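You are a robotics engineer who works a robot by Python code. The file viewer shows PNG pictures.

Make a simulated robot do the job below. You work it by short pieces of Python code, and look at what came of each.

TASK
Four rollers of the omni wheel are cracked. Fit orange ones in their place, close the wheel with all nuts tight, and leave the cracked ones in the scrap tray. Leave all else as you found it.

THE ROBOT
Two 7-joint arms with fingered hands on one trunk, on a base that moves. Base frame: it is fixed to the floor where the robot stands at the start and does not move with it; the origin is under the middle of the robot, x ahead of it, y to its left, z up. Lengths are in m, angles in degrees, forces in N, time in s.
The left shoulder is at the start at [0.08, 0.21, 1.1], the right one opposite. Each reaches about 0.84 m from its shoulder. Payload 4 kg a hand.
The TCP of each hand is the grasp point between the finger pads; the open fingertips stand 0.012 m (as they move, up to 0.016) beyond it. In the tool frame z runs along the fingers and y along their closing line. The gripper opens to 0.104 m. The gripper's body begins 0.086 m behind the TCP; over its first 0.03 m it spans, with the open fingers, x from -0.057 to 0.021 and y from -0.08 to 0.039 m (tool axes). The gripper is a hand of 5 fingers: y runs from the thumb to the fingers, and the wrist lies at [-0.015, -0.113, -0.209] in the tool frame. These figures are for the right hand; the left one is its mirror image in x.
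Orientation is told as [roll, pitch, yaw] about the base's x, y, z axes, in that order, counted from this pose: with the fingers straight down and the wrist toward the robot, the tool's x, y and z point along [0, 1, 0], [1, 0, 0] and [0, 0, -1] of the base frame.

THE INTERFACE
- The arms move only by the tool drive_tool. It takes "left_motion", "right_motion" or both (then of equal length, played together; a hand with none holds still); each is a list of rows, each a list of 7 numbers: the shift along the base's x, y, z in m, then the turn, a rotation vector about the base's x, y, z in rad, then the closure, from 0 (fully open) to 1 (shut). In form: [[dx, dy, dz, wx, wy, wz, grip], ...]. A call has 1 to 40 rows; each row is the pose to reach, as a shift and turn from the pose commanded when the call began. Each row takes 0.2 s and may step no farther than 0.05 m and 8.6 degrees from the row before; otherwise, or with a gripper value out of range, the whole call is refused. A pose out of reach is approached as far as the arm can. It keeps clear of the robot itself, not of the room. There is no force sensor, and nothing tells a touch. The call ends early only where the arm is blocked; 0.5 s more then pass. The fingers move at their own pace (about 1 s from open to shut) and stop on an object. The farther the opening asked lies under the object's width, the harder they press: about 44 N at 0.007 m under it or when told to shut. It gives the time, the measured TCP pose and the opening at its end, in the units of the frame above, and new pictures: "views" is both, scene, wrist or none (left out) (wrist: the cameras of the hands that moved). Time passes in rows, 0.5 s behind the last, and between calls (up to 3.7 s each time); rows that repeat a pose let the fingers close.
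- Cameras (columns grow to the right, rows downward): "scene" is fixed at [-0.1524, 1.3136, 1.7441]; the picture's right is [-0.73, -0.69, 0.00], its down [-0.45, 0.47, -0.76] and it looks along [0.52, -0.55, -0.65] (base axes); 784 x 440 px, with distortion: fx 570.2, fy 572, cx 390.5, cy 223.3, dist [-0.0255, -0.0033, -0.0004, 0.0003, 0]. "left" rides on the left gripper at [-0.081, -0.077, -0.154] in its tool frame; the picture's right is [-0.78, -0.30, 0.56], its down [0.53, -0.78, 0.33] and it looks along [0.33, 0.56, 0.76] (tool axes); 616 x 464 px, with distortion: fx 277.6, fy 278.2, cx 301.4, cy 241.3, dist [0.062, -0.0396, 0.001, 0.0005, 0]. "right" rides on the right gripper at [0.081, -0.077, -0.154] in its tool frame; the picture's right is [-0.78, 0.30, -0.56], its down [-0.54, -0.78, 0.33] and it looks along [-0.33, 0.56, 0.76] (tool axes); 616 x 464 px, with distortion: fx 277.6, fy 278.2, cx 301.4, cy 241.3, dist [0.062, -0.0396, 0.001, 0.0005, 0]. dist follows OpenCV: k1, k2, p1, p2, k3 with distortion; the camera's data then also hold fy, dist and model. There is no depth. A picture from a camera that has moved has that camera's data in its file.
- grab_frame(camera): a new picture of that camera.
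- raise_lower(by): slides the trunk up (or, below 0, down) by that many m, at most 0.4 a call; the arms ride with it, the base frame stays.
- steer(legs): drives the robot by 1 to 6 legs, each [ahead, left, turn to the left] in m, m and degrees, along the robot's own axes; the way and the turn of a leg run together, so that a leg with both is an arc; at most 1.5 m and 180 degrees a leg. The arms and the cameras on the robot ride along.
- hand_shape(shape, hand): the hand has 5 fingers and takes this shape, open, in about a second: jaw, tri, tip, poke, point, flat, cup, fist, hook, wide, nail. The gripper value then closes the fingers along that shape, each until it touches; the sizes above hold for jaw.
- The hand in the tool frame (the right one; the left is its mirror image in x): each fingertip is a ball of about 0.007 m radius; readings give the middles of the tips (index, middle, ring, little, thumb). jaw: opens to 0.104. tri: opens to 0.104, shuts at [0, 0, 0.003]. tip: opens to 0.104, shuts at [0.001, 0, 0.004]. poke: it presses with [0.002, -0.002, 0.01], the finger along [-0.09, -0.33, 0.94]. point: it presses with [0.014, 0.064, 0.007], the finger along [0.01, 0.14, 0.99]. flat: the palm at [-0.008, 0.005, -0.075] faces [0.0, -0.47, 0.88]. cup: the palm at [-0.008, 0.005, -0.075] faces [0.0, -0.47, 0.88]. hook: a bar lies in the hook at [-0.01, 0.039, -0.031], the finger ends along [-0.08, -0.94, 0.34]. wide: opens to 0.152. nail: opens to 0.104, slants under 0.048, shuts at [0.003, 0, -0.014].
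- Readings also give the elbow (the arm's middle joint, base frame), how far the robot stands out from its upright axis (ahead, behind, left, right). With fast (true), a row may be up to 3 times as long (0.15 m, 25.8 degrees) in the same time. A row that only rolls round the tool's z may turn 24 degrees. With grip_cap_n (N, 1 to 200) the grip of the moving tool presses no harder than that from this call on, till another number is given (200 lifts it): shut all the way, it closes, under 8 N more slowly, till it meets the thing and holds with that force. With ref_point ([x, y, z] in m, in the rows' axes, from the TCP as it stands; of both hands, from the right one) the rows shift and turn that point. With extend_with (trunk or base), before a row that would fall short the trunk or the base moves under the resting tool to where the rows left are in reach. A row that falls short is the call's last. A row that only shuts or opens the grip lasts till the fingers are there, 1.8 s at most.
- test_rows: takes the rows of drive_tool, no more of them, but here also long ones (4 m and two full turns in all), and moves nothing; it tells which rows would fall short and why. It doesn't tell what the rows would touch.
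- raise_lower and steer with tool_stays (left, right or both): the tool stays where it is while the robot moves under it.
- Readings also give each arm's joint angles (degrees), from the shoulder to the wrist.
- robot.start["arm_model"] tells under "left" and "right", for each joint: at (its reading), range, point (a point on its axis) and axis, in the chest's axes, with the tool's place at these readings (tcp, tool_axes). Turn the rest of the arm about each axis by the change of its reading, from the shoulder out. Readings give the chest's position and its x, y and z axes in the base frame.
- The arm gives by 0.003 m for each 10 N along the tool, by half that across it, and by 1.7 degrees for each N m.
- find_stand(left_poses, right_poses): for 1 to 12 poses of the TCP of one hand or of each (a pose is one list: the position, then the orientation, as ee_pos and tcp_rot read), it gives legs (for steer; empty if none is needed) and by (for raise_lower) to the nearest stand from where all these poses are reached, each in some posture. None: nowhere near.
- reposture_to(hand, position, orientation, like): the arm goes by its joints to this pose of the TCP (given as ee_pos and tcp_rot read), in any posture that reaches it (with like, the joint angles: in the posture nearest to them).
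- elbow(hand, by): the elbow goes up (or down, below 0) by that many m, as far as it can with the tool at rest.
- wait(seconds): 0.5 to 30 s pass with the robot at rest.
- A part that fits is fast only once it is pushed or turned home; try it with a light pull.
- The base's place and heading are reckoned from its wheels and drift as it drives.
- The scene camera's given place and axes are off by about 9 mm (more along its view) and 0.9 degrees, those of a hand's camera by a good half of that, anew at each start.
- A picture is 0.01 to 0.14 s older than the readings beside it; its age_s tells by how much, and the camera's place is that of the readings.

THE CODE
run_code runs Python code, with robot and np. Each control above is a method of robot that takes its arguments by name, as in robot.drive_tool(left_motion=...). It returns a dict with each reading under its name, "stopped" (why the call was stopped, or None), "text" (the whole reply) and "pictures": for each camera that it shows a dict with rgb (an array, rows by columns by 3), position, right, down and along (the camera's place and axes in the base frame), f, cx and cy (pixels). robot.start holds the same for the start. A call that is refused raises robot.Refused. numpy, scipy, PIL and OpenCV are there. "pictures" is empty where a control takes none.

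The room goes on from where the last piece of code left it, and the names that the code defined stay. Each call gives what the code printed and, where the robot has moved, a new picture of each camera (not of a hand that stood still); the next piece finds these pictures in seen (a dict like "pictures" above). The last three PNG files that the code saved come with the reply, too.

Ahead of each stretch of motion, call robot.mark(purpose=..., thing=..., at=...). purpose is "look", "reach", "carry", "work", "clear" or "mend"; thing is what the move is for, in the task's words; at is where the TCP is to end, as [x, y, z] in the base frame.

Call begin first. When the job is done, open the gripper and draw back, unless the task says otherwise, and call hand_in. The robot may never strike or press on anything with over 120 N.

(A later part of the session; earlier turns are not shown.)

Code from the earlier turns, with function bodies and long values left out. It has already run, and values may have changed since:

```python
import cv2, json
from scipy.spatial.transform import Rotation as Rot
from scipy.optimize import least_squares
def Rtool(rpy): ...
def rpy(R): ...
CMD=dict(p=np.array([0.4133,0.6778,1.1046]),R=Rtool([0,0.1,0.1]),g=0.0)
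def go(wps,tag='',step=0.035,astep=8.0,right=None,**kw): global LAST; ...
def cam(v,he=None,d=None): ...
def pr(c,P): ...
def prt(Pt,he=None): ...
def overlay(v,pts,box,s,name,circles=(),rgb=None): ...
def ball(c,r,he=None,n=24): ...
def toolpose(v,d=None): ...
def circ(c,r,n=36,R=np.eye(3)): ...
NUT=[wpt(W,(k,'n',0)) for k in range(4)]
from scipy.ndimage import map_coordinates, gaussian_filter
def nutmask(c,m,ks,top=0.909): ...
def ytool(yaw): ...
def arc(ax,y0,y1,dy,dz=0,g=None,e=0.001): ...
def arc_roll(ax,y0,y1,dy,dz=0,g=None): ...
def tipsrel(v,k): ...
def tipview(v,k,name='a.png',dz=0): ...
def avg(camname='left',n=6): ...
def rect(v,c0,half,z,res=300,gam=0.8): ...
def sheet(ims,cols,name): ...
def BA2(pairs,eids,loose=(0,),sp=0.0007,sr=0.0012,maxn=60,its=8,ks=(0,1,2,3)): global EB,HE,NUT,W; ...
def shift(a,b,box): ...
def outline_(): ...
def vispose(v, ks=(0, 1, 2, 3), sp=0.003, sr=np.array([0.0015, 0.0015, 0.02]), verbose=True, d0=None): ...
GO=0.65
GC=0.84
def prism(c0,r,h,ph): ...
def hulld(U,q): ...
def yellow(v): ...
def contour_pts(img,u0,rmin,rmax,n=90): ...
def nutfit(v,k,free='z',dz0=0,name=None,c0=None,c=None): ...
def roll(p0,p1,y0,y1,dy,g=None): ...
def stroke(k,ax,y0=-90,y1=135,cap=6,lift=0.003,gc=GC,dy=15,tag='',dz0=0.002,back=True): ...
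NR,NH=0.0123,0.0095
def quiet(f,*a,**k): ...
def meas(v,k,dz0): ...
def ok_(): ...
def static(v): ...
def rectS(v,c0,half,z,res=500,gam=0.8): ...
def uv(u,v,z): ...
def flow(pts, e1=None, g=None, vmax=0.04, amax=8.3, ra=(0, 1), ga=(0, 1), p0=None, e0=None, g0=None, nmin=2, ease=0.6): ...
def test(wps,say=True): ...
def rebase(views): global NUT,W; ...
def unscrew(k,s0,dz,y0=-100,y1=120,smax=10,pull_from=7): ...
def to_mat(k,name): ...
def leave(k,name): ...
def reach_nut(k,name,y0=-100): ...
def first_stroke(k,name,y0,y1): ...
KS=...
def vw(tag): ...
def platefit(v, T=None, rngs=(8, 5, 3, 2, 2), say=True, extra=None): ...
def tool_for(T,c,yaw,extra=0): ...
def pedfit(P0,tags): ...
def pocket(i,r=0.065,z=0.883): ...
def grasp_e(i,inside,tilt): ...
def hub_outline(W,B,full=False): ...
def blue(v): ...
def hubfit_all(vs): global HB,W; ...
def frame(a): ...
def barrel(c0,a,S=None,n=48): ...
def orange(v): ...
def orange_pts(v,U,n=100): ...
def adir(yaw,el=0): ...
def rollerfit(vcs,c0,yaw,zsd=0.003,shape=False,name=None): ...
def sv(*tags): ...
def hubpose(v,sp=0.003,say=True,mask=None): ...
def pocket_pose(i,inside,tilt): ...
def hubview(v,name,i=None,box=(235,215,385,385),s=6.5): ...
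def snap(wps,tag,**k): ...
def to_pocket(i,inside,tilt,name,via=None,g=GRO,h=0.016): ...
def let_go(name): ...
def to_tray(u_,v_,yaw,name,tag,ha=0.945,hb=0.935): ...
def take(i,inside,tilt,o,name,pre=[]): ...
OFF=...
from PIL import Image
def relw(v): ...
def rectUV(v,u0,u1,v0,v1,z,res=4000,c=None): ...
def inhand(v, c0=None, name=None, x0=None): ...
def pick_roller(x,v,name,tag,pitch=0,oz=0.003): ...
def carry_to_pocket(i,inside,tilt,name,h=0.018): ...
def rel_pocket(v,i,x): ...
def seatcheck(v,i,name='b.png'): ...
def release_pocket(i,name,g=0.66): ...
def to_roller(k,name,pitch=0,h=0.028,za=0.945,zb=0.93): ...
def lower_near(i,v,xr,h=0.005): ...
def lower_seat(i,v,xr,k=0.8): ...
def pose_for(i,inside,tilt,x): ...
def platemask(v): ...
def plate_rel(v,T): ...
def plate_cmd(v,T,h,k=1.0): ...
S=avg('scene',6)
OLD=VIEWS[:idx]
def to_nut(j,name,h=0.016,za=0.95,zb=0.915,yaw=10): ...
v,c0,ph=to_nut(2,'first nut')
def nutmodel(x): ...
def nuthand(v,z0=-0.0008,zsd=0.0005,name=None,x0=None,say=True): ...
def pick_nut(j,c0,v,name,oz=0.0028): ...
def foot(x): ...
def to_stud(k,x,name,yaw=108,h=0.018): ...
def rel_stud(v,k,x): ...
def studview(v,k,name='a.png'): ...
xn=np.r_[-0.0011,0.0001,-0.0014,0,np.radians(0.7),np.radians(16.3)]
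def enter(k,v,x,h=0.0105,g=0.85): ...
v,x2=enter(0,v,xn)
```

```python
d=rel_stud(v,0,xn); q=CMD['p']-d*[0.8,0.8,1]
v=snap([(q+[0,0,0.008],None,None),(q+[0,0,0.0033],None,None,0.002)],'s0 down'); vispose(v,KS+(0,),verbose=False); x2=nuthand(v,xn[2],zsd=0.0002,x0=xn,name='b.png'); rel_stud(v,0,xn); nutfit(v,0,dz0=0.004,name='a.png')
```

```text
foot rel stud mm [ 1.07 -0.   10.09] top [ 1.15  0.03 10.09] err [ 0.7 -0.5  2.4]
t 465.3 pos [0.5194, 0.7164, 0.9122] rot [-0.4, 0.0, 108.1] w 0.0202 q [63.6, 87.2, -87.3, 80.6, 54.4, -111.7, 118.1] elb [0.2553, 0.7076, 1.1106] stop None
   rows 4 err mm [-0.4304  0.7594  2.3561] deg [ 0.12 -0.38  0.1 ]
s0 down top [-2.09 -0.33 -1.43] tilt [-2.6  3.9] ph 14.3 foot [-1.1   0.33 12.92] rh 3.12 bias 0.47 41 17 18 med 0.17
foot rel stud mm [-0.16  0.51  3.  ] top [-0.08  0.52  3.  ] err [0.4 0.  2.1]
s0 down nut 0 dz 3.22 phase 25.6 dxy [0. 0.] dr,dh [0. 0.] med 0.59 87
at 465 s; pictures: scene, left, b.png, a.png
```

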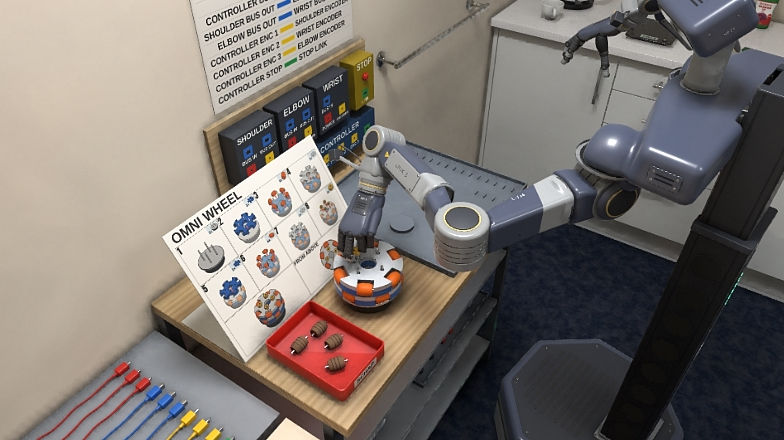

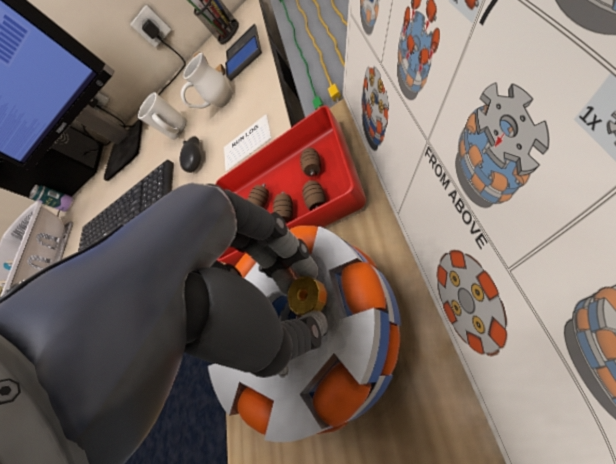

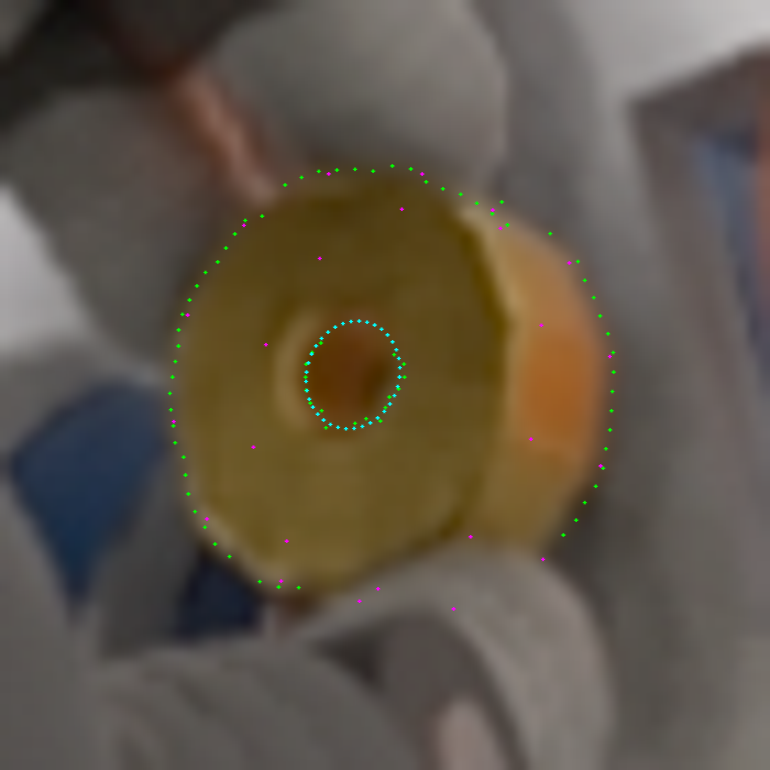

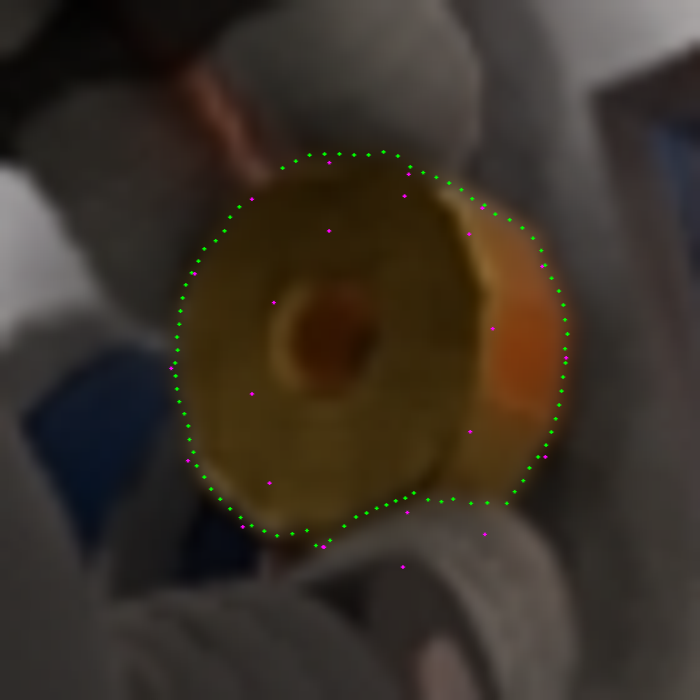

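```python
for k in (3,0,1):
    for side in ('back','end'):
        us=[u for u in OLD if u['tag'].startswith('n%d s'%k) and (('back' in u['tag'])==(side=='back')) and 'd' in u]
        E=np.array([toolpose(u,np.zeros(6))[0]-(NUT[k]-OFF) for u in us]); E2=np.array([toolpose(u)[0]-(NUT[k]-OFF) for u in us])
        print(k,side,'read',(E.mean(0)*1000).round(1)[:2],(E.std(0)*1000).round(1)[:2],'vis',(E2.mean(0)*1000).round(1)[:2],(E2.std(0)*1000).round(1)[:2],'z',(E2[:,2]*1000).round(1), 'rp',np.mean([rpy(toolpose(u)[1])[:2] for u in us],0).round(2))
print(CMD['p'],NUT[0]-OFF)
```

```text
3 back read [-1.8 -0.8] [0.5 0.7] vis [-1.7 -1.2] [0.7 0.4] z [2.1 4.8 3.2 4.4 5.1 4.7] rp [ 0.02 -0.36]
3 end read [-1.7 -0.5] [0.6 0.3] vis [-1.5 -1. ] [0.3 0.3] z [2.3 3.6 4.1 4.7 5.  6.1 9.8] rp [-0.27 -0.02]
0 back read [-2.7 -0.3] [0.5 0.5] vis [-2.5 -0.5] [0.9 0.4] z [2.3 2.9 3.2 4.4 5.  5. ] rp [-0.04 -0.35]
0 end read [-2.4 -0.1] [0.4 0.6] vis [-1.5 -0.2] [0.2 0.3] z [1.8 2.3 3.4 3.2 5.  4.9 9.5] rp [-0.34 -0.19]
1 back read [-1.8 -0.5] [0.7 0.6] vis [-2.9  0. ] [0.5 0.3] z [1.9 3.5 3.9 4.2 4.7 5.6] rp [-0.06 -0.37]
1 end read [-1.7 -0.3] [0.4 0.3] vis [-1.8 -0.4] [0.2 0.3] z [2.6 2.3 3.4 3.8 4.5 5.2 9.2] rp [-0.32 -0.14]
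[0.5198 0.7156 0.9098] [0.5227 0.7159 0.9077]
at 465 s; pictures: none, as the robot has not moved
```

```python
OF2=np.array([-0.0018,-0.0004,0.0025]); Y0,Y1=120,-95
def axz(k,dz): return NUT[k]+[0,0,dz-0.0008]-OF2
def stroke1(k,name,dz1=0.0028):
    robot.mark(purpose='work',thing='screw on '+name,at=[float(a) for a in NUT[k]])
    y=rpy(CMD['R'])[2]; p=CMD['p'].copy(); q=axz(k,dz1); m=q.copy(); m[2]=0.7*p[2]+0.3*q[2]
    v=quiet(go,roll(p,m,y,y-24,8)+roll(m,q,y-24,Y1,20),'t%d s1'%k); return v,meas(v,k,dz1)
def back(k,s,dz):
    v=quiet(go,[(None,None,GO)]+roll(CMD['p'],axz(k,dz),rpy(CMD['R'])[2],Y0,22),'t%d s%d back'%(k,s)); return v,meas(v,k,dz)
def fwd(k,s,dz,y1=None,cap=6,dy=20):
    y1=Y1 if y1 is None else y1; y=rpy(CMD['R'])[2]
    v=quiet(go,([(None,None,GC)] if CMD['g']<0.8 else [])+roll(CMD['p'],axz(k,dz),y,y1,dy),'t%d s%d'%(k,s),grip_cap_n=cap); return v,meas(v,k,dz)
KS=(0,)
v,dz=stroke1(0,'first nut'); tipview(v,0,'a.png',dz)
if ok_(): v,dz=back(0,2,0.0031); tipview(v,0,'b.png',dz)
```

```text
t0 s1          t 468.2 dz 3.40 ph 20.0 nut-in-tool [-1.6  1.2 -2.2] err [-0.1  0.6  1.7] d [1.4 1.1] 0.11 rad [15.7 17.  19.5] thx -1.6 yaw -94.7  
t0 s2 back     t 472.0 dz 2.32 ph  8.4 nut-in-tool [1.8 1.2 0.8] err [ 0.4 -0.5  3.4] d [ 2.1 -0.2] -0.38 rad [25.8 24.8 28.8] thx -0.4 yaw 120.2
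at 472 s; pictures: scene, left, a.png, b.png
```

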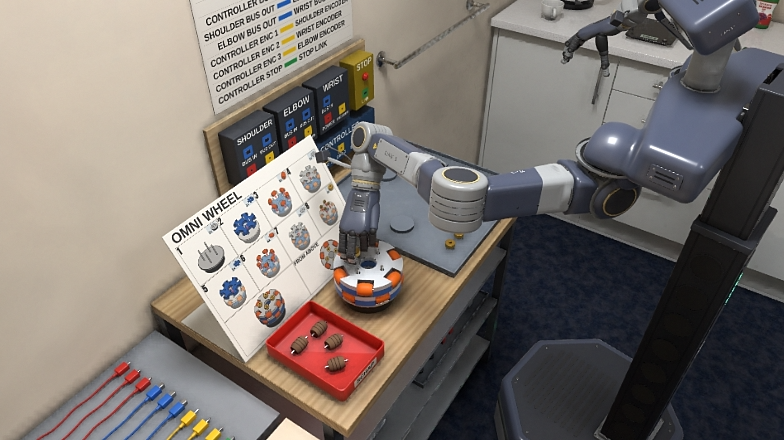

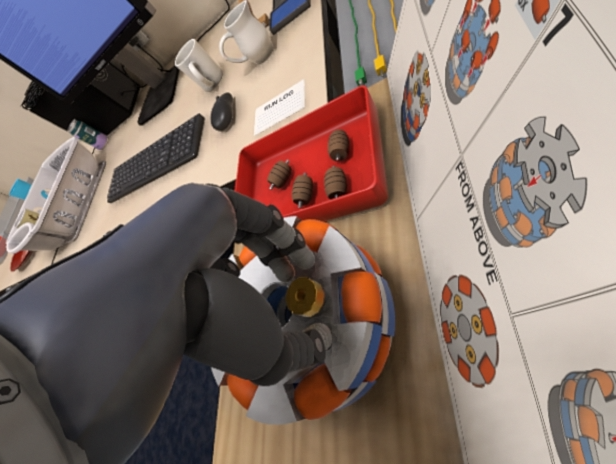

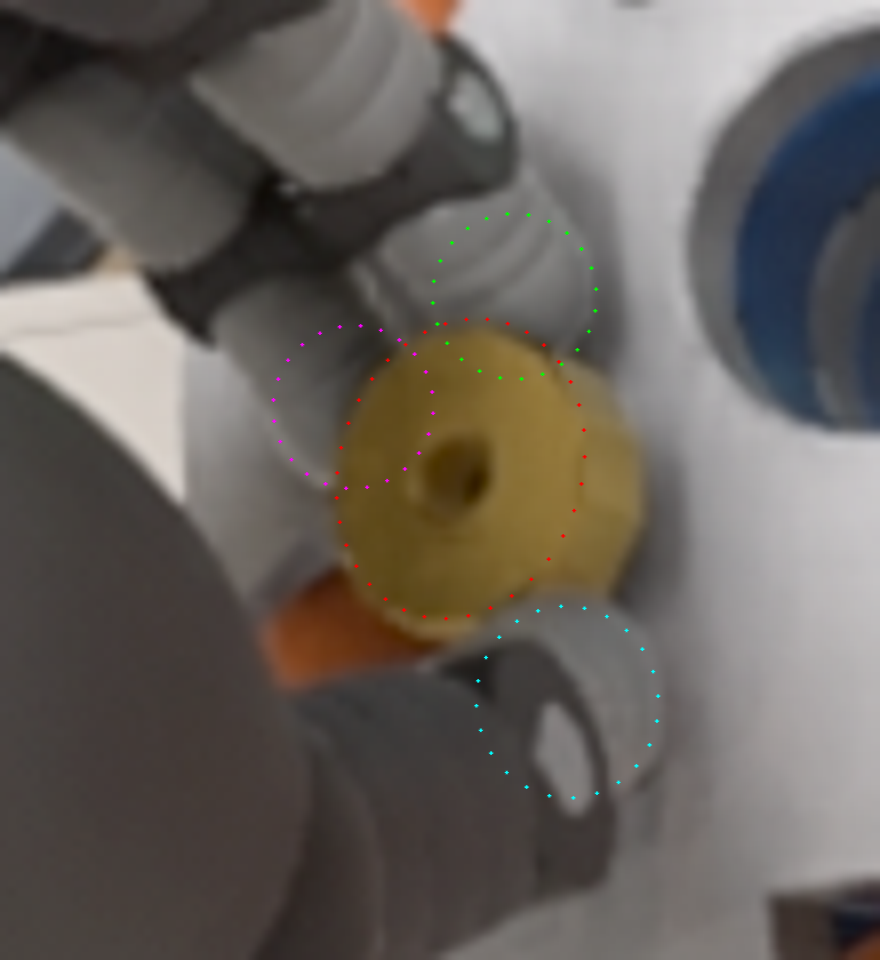

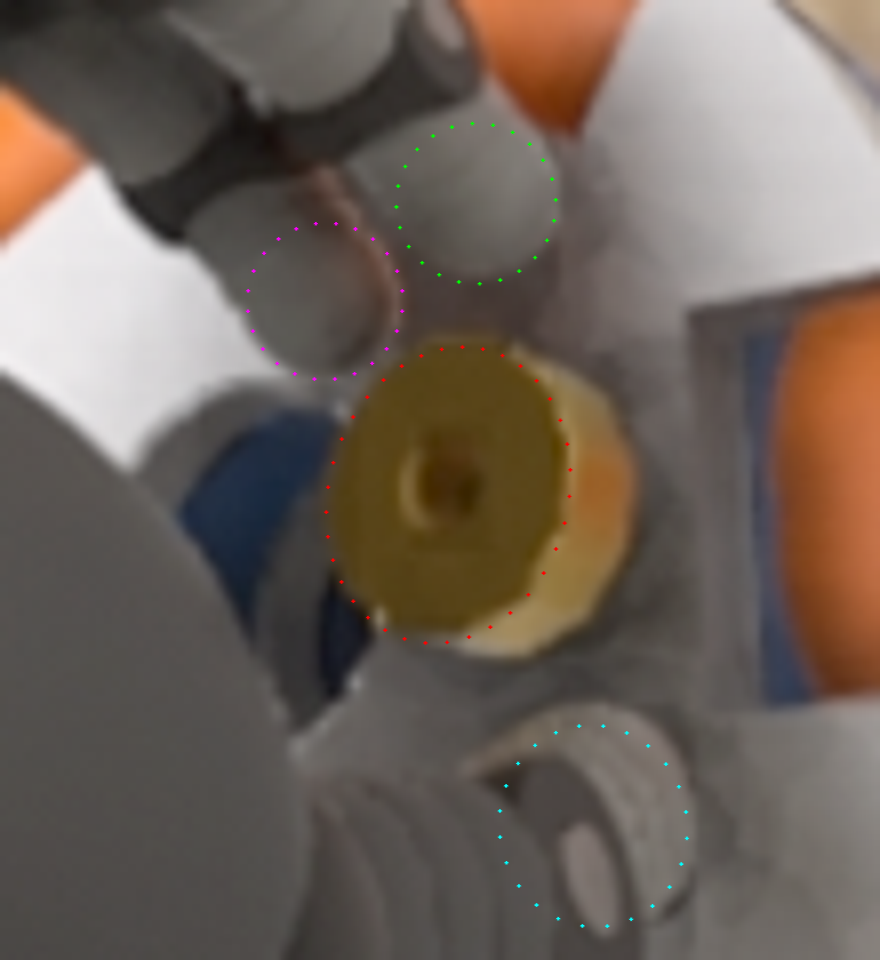

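```python
SREF=S.copy()
def wheelshift(box=(333,285,402,312)):
    A=avg('scene',6); x0,y0,x1,y1=box; out=[]
    for bx in ((335,283,365,308),(372,283,405,308)):
        x0,y0,x1,y1=bx; a=gaussian_filter(SREF,(0.7,0.7,0)); b=gaussian_filter(A,(0.7,0.7,0)); Y,X=np.mgrid[y0:y1,x0:x1]
        def f(t): return np.concatenate([(map_coordinates(b[...,c],[Y+t[1],X+t[0]],order=3)*t[2]-a[y0:y1,x0:x1,c]).ravel() for c in range(3)])
        out.append(least_squares(f,[0,0,1],loss='soft_l1',f_scale=4,diff_step=None).x[:2].round(2))
    print('wheel shift px (1 px ~ 2.2 mm)',out); return A
wheelshift()
OF2=np.array([0.0001,0.0,0.0026])
def adapt(v):
    global OF2
    OF2=0.65*OF2+0.35*(toolpose(v)[0]-CMD['p'])
CMD0=CMD['p'].copy()
v=quiet(go,[(axz(0,0.003),None,None)],'t0 centre')
v,dz=fwd(0,2,0.0023); adapt(v)
if ok_(): v,dz=back(0,3,0.0024); adapt(v)
if ok_(): v,dz=fwd(0,3,0.0017); adapt(v); tipview(v,0,'a.png',dz)
wheelshift();
```

```text
wheel shift px (1 px ~ 2.2 mm) [array([-0.08,  0.02]), array([-0.01,  0.13])]
t0 s2          t 476.3 dz 2.87 ph 20.2 nut-in-tool [ 0.1  0.5 -2.2] err [0.  0.5 1.7] d [0.5 0.9] -0.15 rad [17.7 16.6 19.2] thx 0.6 yaw -94.8  
t0 s3 back     t 480.0 dz 2.03 ph  8.0 nut-in-tool [ 0.2  0.4 -1.8] err [ 0.5 -0.1  0.9] d [2.4 0.2] -0.60 rad [26.1 25.9 25.8] thx -0.1 yaw 120.4  
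t0 s3          t 483.6 dz 2.34 ph 20.3 nut-in-tool [ 0.   0.3 -1.8] err [0.2 0.4 1.4] d [1.7 0.7] -0.02 rad [16.6 17.8 19.1] thx 0.1 yaw -95.0  
wheel shift px (1 px ~ 2.2 mm) [array([0.06, 0.03]), array([ 0.02, -0.05])]
at 484 s; pictures: scene, left, a.png
```

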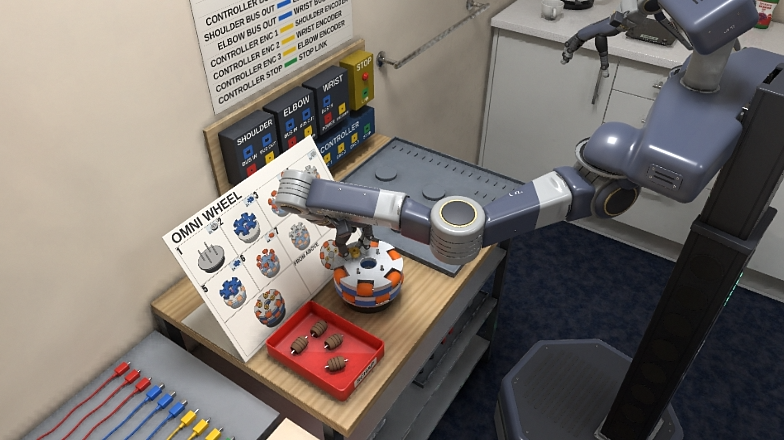

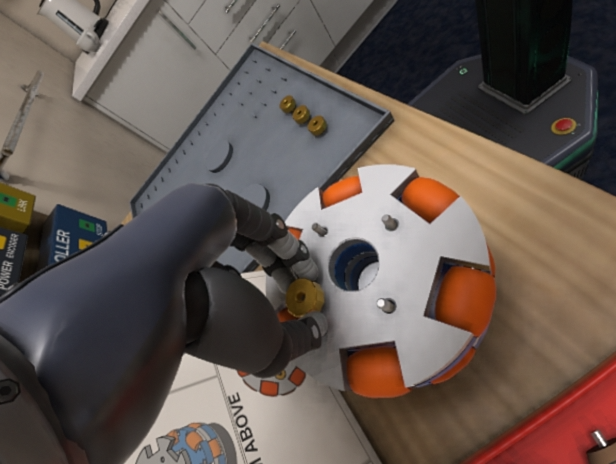

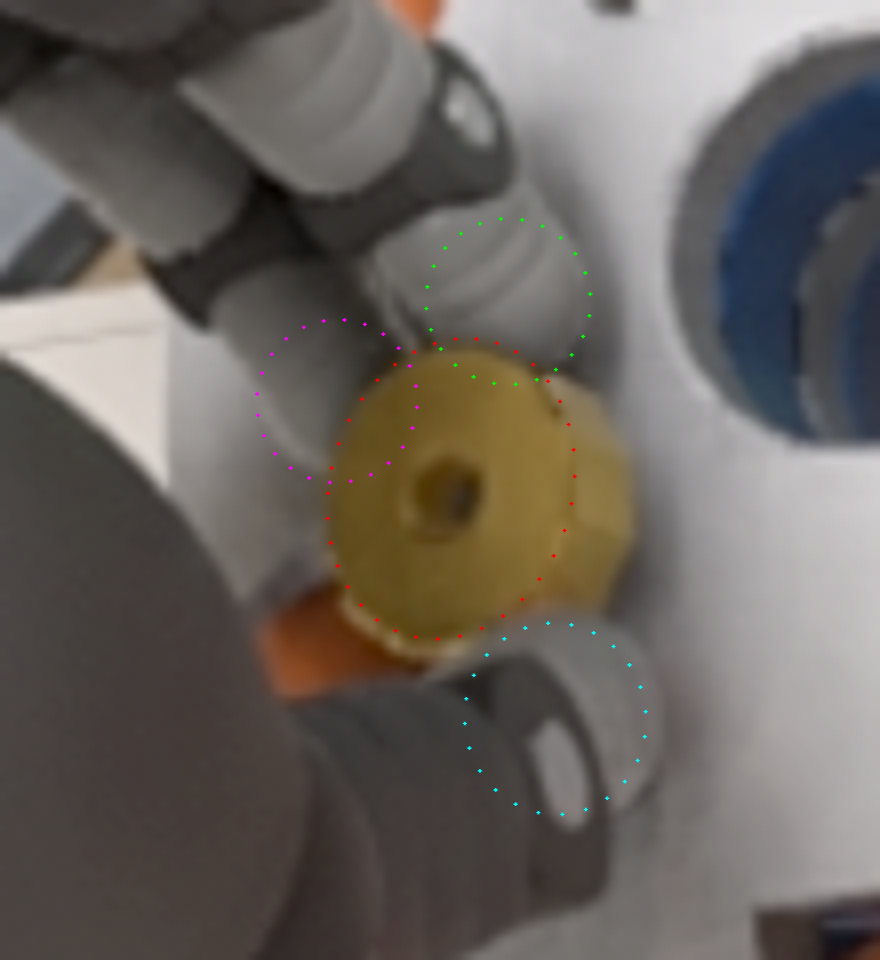

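```python
for s,(a,b) in ((4,(0.0019,0.0013)),(5,(0.0013,0.0007))):
    if ok_(): v,dz=back(0,s,a); adapt(v)
    if ok_(): v,dz=fwd(0,s,b); adapt(v)
if ok_(): v,dz=back(0,6,0.0008); adapt(v); nutfit(v,0,dz0=dz,name='a.png')
wheelshift(); print(OF2)
```

```text
t0 s4 back     t 487.4 dz 1.49 ph 12.9 nut-in-tool [ 1.   0.5 -0.3] err [1.3 0.3 1.7] d [2.6 0.6] -0.39 rad [26.3 25.7 26.7] thx 0.4 yaw 120.0  
t0 s4          t 491.2 dz 1.86 ph 20.2 nut-in-tool [-0.2  0.5 -1.4] err [0.8 0.7 1.7] d [0.6 0.7] 0.15 rad [17.9 16.4 18.4] thx -0.3 yaw -95.1  
t0 s5 back     t 495.1 dz 0.80 ph  8.0 nut-in-tool [-1.5 -0.3 -0.2] err [-0.7 -0.1  1.8] d [1.  0.5] -0.25 rad [26.4 26.8 26.3] thx -0.1 yaw 120.4  
t0 s5          t 498.7 dz 1.11 ph 20.5 nut-in-tool [-0.4 -0.4 -1.5] err [ 0.5 -0.2  1.4] d [1.2 0.3] -0.02 rad [16.9 16.5 18.6] thx 0.9 yaw -94.8  
t0 s6 back     t 502.4 dz 0.25 ph  7.3 nut-in-tool [-0.1  0.5  0.1] err [ 0.4 -0.4  2. ] d [ 1.9 -0.5] -0.41 rad [26.7 26.4 25.9] thx 0.3 yaw 120.0  
t0 s6 back nut 0 dz 0.22 phase 7.2 dxy [0. 0.] dr,dh [0. 0.] med 0.51 90
wheel shift px (1 px ~ 2.2 mm) [array([-0.06,  0.02]), array([-0.01,  0.13])]
[ 0.0003 -0.0001  0.0018]
at 502 s; pictures: scene, left, a.png
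```

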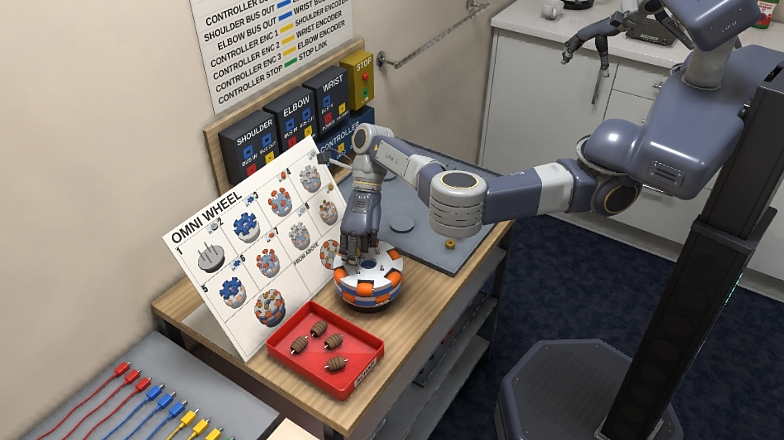

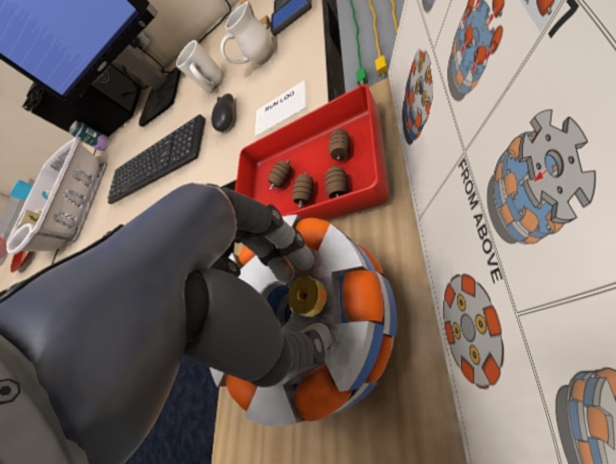

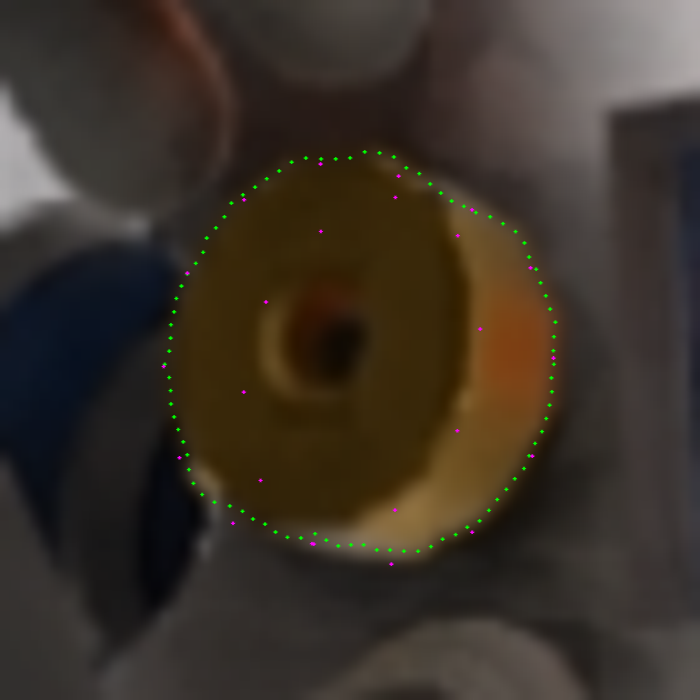

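```python
def phase_hand(v,dz,name=None):
    p,R=toolpose(v); n=R.T@(NUT[KK]+[0,0,dz]-p); x=nuthand(v,n[2],zsd=0.0003,x0=np.r_[n,0,0,np.radians(15)],name=name,say=False)
    yaw=rpy(R)[2]; print('   in-hand phase %.1f world phase %.1f top'%(np.degrees(x[5])%30,(yaw+90-np.degrees(x[5]))%30),(x[:3]*1000).round(1),'tips',(v['tips'][[0,1,4]]*1000).round(1).tolist()); return x
KK=0
for t,dz_ in (('t0 s4',0.0013),('t0 s5',0.0007),('t0 s5 back',0.0007),('t0 s6 back',0.0007)): phase_hand(vw(t),dz_)
v,dz=fwd(0,6,0.0005,y1=10); phase_hand(v,0.0004,'a.png'); wheelshift();
```

```text
in-hand phase 7.4 world phase 17.7 top [ 0.6 -0.2 -0.8] tips [[-7.9, 16.7, 3.2], [8.7, 14.4, 2.7], [-0.3, -17.9, 2.4]]
   in-hand phase 7.1 world phase 18.0 top [ 0.2 -1.1 -1.1] tips [[-8.9, 14.2, 4.8], [9.0, 13.2, 2.8], [0.9, -19.0, 2.8]]
   in-hand phase 9.6 world phase 20.5 top [-2.6 -0.4 -0.2] tips [[-7.9, 25.3, 4.5], [9.2, 24.3, 3.9], [-0.1, -26.6, 2.8]]
   in-hand phase 14.8 world phase 14.8 top [-1.4  0.1 -0.4] tips [[-8.5, 25.8, 3.4], [8.7, 25.4, 3.7], [0.3, -25.4, 3.0]]
t0 s6          t 505.1 dz 1.84 ph 11.9 nut-in-tool [-1.4  0.6 -1.8] err [-0.5  1.2  2.1] d [ 1.1 -0.5] -0.04 rad [18.3 17.4 17.7] thx 0.5 yaw 10.0  
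   in-hand phase 0.1 world phase 9.9 top [-0.9  1.5 -0.4] tips [[-9.2, 17.2, 3.5], [9.3, 14.4, 2.3], [0.5, -17.0, 3.8]]
wheel shift px (1 px ~ 2.2 mm) [array([0.03, 0.03]), array([0.22, 0.08])]
at 505 s; pictures: scene, left, a.png
```

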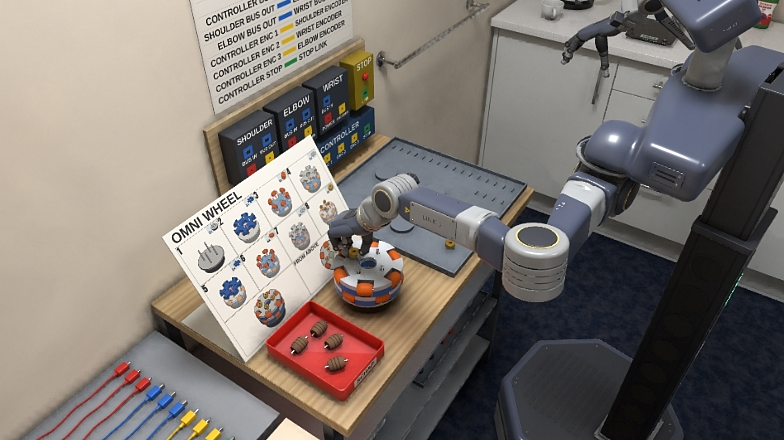

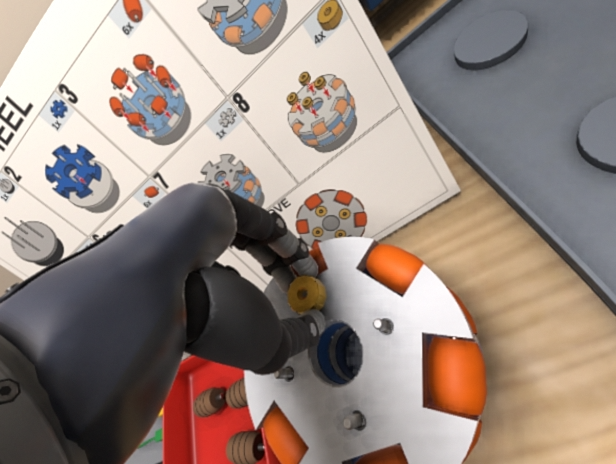

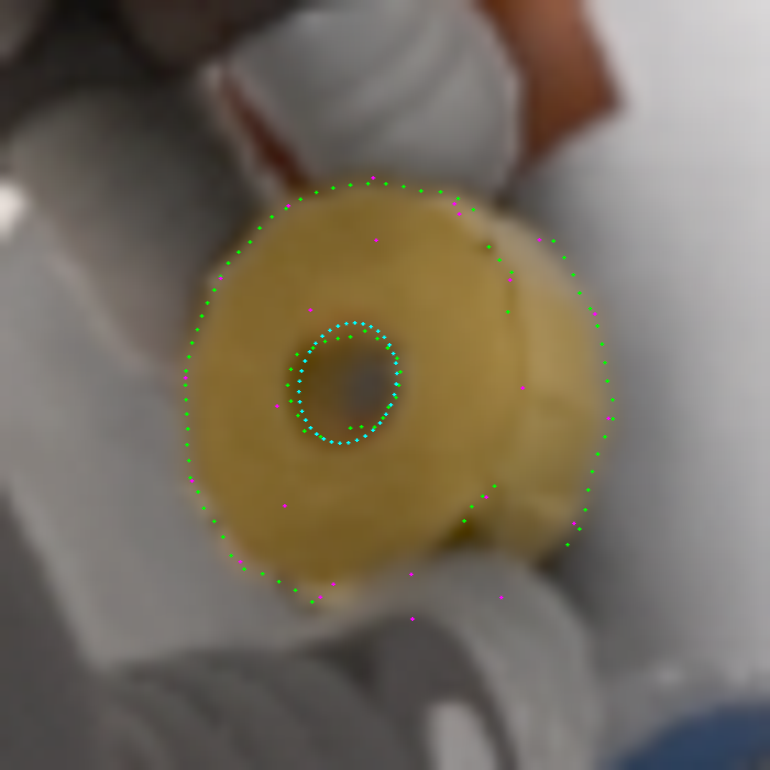

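```python
v,dz=fwd(0,6,0.0004); phase_hand(v,0.0005,'a.png'); wheelshift(); adapt(v)
v,dz=back(0,7,0.0005); phase_hand(v,0.0005,'b.png'); adapt(v)
```

```text
t0 s6          t 506.8 dz 0.73 ph  9.0 nut-in-tool [ 0.9 -0.  -1.5] err [-0.5 -0.   1.4] d [0.4 0.8] -0.01 rad [17.8 16.7 18.7] thx -1.2 yaw -95.1  
   in-hand phase 7.9 world phase 16.9 top [ 1.4 -1.  -1.3] tips [[-9.4, 14.5, 3.6], [9.3, 14.4, 2.3], [-1.2, -18.6, 3.1]]
wheel shift px (1 px ~ 2.2 mm) [array([0.06, 0.01]), array([ 0.06, -0.04])]
t0 s7 back     t 510.6 dz -0.34 ph 12.5 nut-in-tool [0.4 0.7 0.2] err [ 0.7 -0.5  1.8] d [ 2.4 -0.3] -0.40 rad [26.1 25.3 26.5] thx -0.6 yaw 120.4  
   in-hand phase 19.4 world phase 10.6 top [-1.1  0.1 -0.7] tips [[-8.8, 25.2, 4.0], [8.7, 24.6, 3.8], [-0.6, -25.8, 3.4]]
at 511 s; pictures: scene, left, a.png, b.png
```

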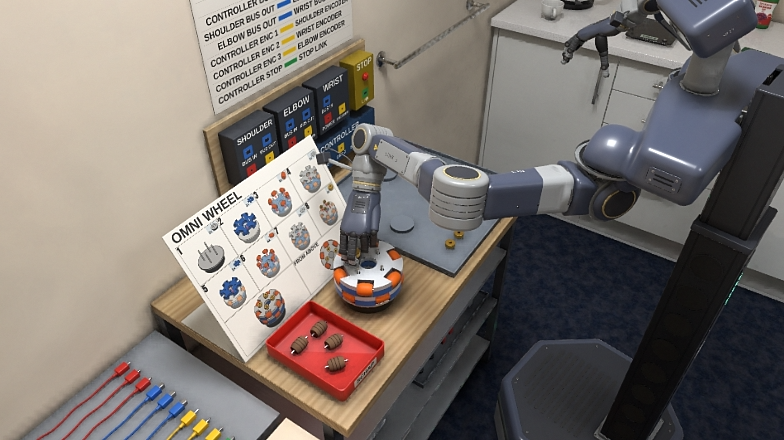

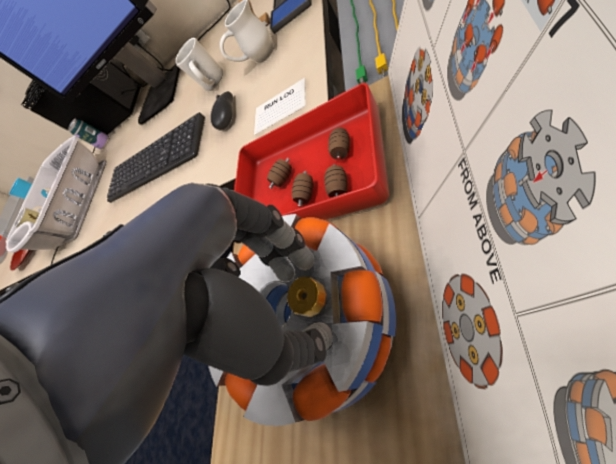

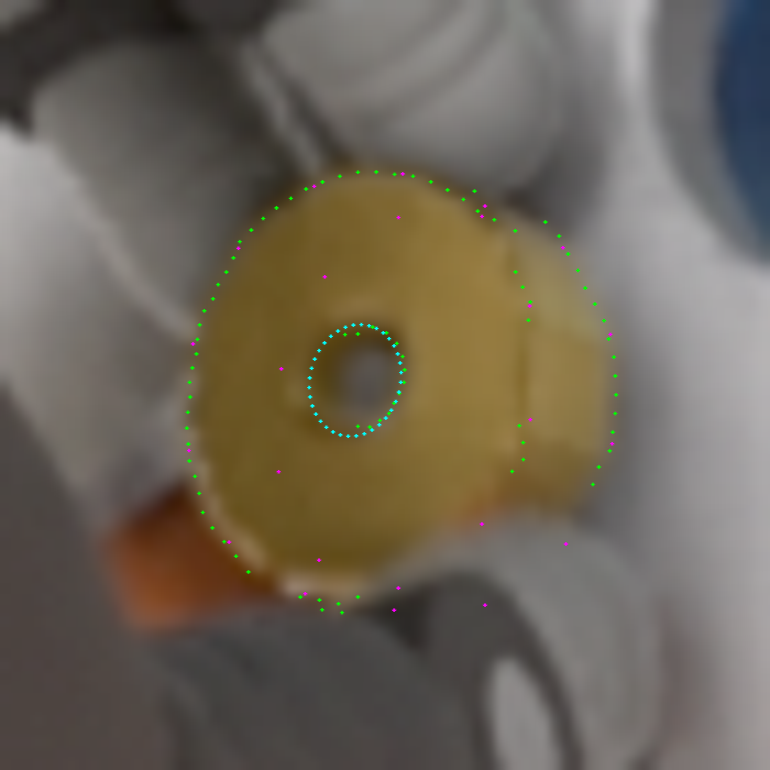

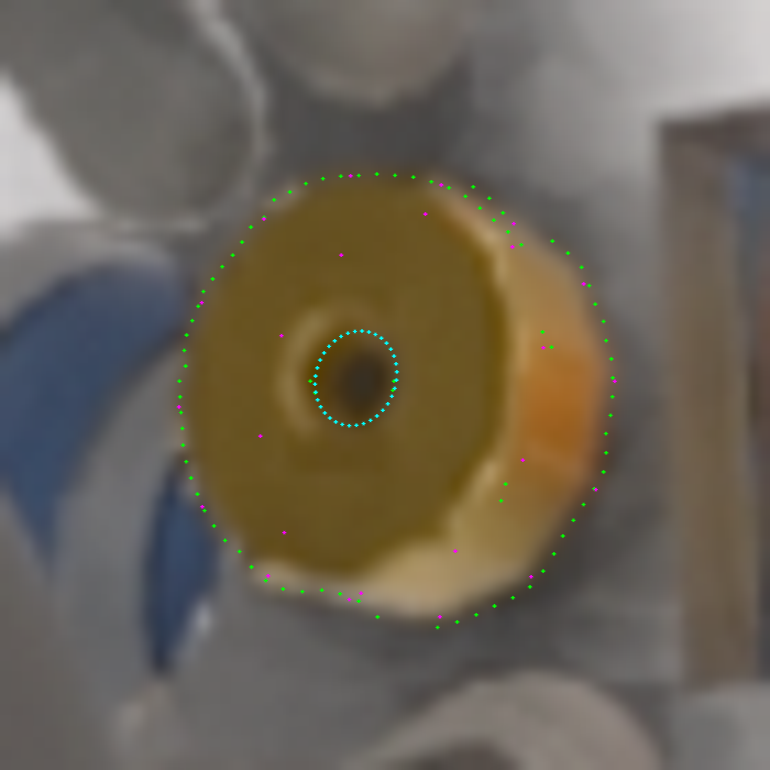

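```python
DXY={0:np.array([0.0006,0.0004,0])}
def facets(v,k,dz=0,name=None,say=True):
    c=cam(v); c0=NUT[k]+DXY.get(k,0)+[0,0,dz]; w=c['position']-c0; a0=np.arctan2(w[1],w[0]); A=a0+np.radians(np.arange(-75,75.1,0.5)); Z=np.linspace(0.003,-0.0125,32)
    P=(c0+0.0121*np.c_[np.cos(A),np.sin(A),0*A])[None]+Z[:,None,None]*[0,0,1]; u=pr(c,P.reshape(-1,3))
    im=np.stack([map_coordinates(np.asarray(v['rgb'],float)[...,j],[u[:,1],u[:,0]],order=3).reshape(P.shape[:2]) for j in range(3)],-1)
    rows=(Z<-0.0025)&(Z>-0.0075); prof=np.log(im[rows].mean(0)+8); g=np.linalg.norm(np.gradient(prof,axis=0),axis=1); g=np.minimum(g,np.percentile(g,85))
    th=prt(v['tips'][4])[0]; um=u.reshape(*P.shape[:2],2)[rows].mean(0); wgt=np.cos(A-a0)**2*(np.linalg.norm(um-th,axis=1)>15)*(abs(A-a0)<np.radians(60))
    g=g-np.sum(g*wgt)/wgt.sum(); z=np.sum(g*wgt*np.exp(12j*A))/np.sum(abs(g)*wgt); ph=np.degrees(np.angle(z))/12%30
    if say: print('   facets',v['tag'],'phase %.1f q %.2f'%(ph,abs(z)))
    im=np.clip((np.clip(im,0,255)/np.percentile(im[rows],98))**1.0*235,0,255).astype(np.uint8); im=cv2.resize(im,None,fx=3,fy=3,interpolation=cv2.INTER_CUBIC)
    for j,a in enumerate(np.degrees(A)):
        if (a-ph)%30<0.5: cv2.line(im,(j*3,0),(j*3,14),(0,255,0),2)
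    cv2.putText(im,v['tag']+' %.1f'%ph,(3,90),0,0.5,(0,255,255),1); return ph,im
v,dz=fwd(0,7,0.0002,y1=15,cap=10,dy=18); wheelshift()
ims=[facets(u,0,d_)[1] for u,d_ in [(vw('t0 s4'),0.0016),(vw('t0 s5 back'),0.0016),(vw('t0 s5'),0.001),(vw('t0 s6 back'),0.001),(vw('t0 s6'),0.0005),(vw('t0 s7 back'),0.0005),(v,0.0002)]]
Image.fromarray(np.vstack(ims)).save('a.png'); tipview(v,0,'b.png')
```

```text
t0 s7          t 513.1 dz 0.94 ph 22.6 nut-in-tool [-1.   0.7 -1.5] err [-0.6  0.6  1.7] d [ 1.  -0.6] -0.31 rad [17.3 17.6 16.5] thx -1.2 yaw 15.1  
wheel shift px (1 px ~ 2.2 mm) [array([0.05, 0.07]), array([0.4 , 0.12])]
   facets t0 s4 phase 18.7 q 0.55
   facets t0 s5 back phase 18.7 q 0.64
   facets t0 s5 phase 18.0 q 0.57
   facets t0 s6 back phase 17.0 q 0.55
   facets t0 s6 phase 11.0 q 0.44
   facets t0 s7 back phase 12.4 q 0.31
   facets t0 s7 phase 0.6 q 0.45
at 513 s; pictures: scene, left, a.png, b.png
```

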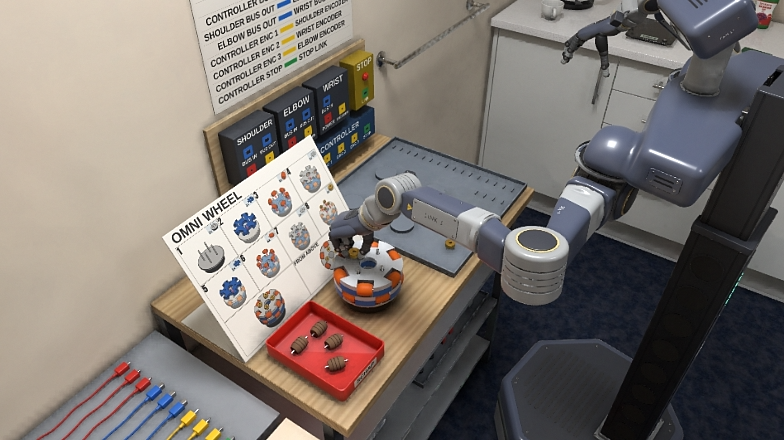

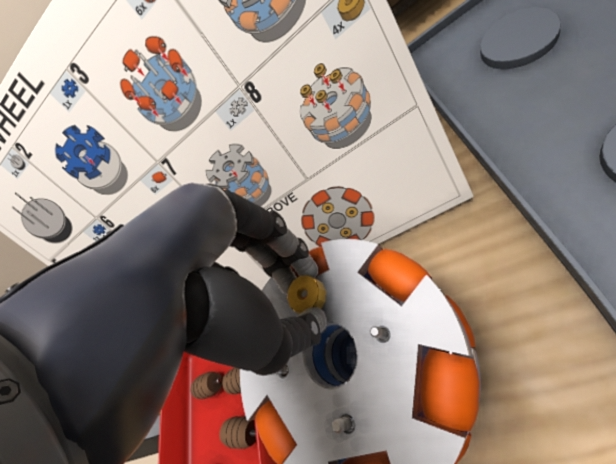

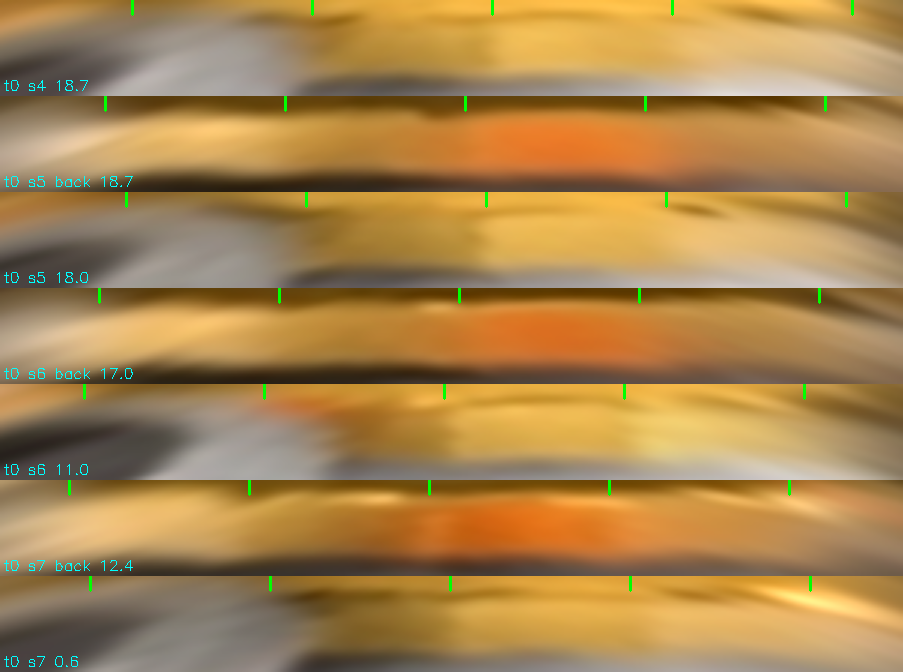

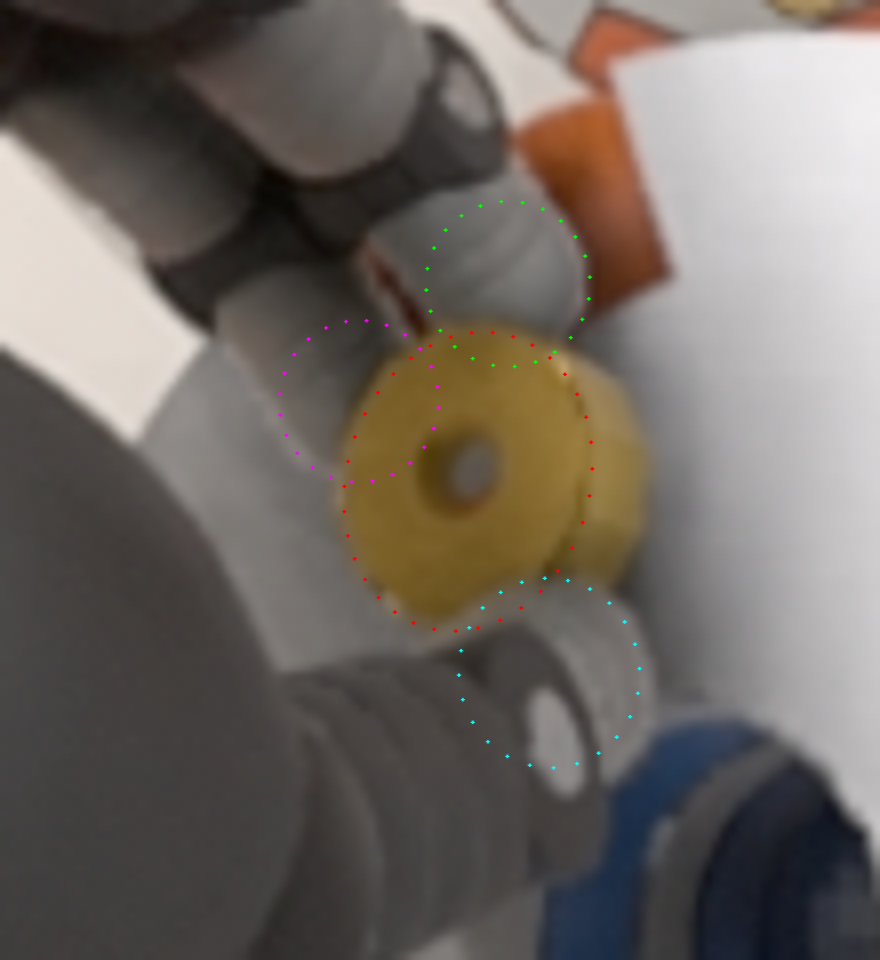

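```python
def more(k,dy,cap=10,step=11.5,dz=0.0001,name='b.png'):
    y=rpy(CMD['R'])[2]; v,d=fwd(k,7,dz,y1=y-dy,cap=cap,dy=step); v['rgb']=avg(n=6); ph,im=facets(v,k); Image.fromarray(im).save('a.png'); wheelshift(); tipview(v,k,name); print('   w',v['w'],(v['tips'][[0,1,4]]*1000).round(1).tolist()); return v,ph
v,ph=more(0,45)
```

```text
t0 s7          t 514.3 dz 1.27 ph 18.2 nut-in-tool [-0.9  0.9 -1.8] err [-0.1  1.   1.9] d [0.1 0.1] -0.04 rad [17.1 17.3 16.7] thx -1.2 yaw -30.1  
   facets t0 s7 phase 18.9 q 0.47
wheel shift px (1 px ~ 2.2 mm) [array([-0.01,  0.06]), array([0.24, 0.07])]
   w 0.0195 [[-8.7, 16.2, 3.9], [9.2, 15.0, 5.0], [-1.2, -15.8, 2.1]]
at 514 s; pictures: scene, left, a.png, b.png
```

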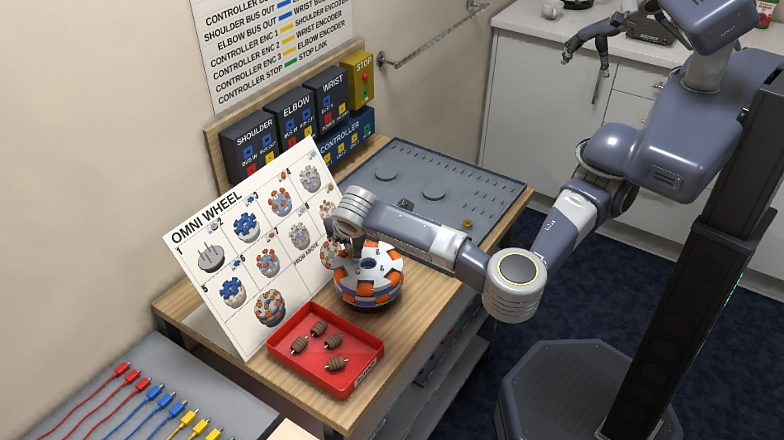

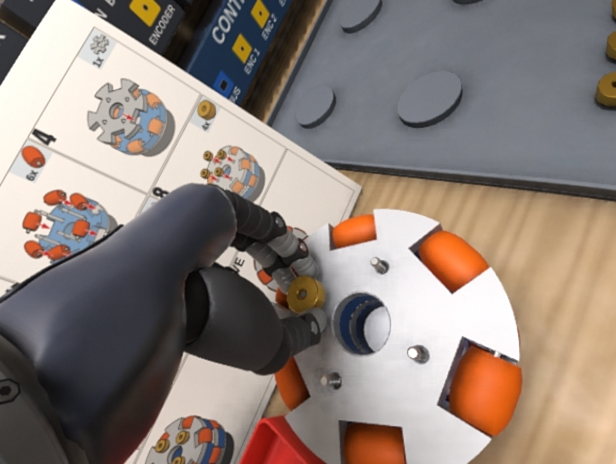

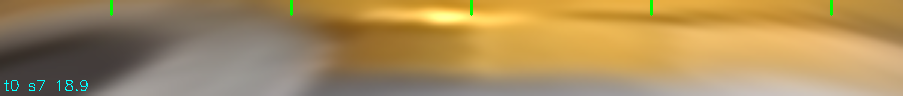

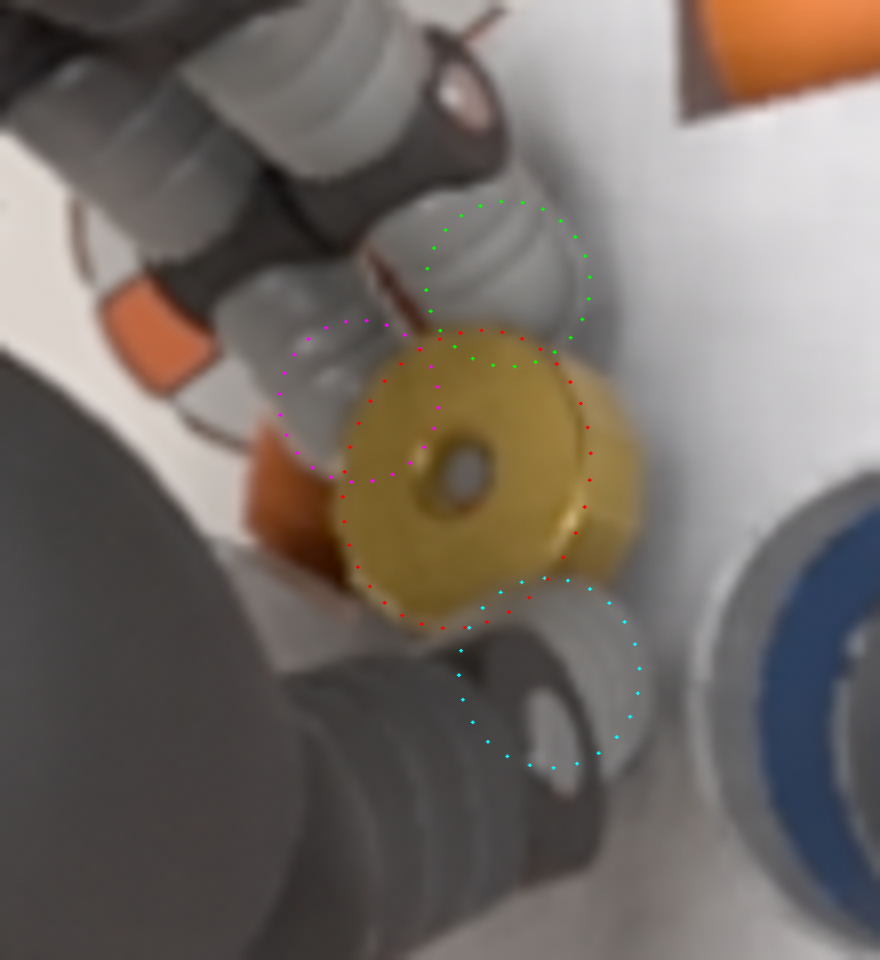

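```python
v,ph=more(0,45)
```

```text
t0 s7          t 515.5 dz 1.03 ph 10.0 nut-in-tool [-0.8  0.1 -1.8] err [1.  0.1 1.6] d [0.3 0.1] -0.20 rad [16.5 16.5 17.3] thx -0.2 yaw -74.6  
   facets t0 s7 phase 10.2 q 0.56
wheel shift px (1 px ~ 2.2 mm) [array([0.01, 0.11]), array([-0.09,  0.1 ])]
   w 0.019 [[-7.9, 15.0, 2.6], [8.6, 13.7, 3.6], [-0.2, -17.1, 2.8]]
at 515 s; pictures: scene, left, a.png, b.png
```

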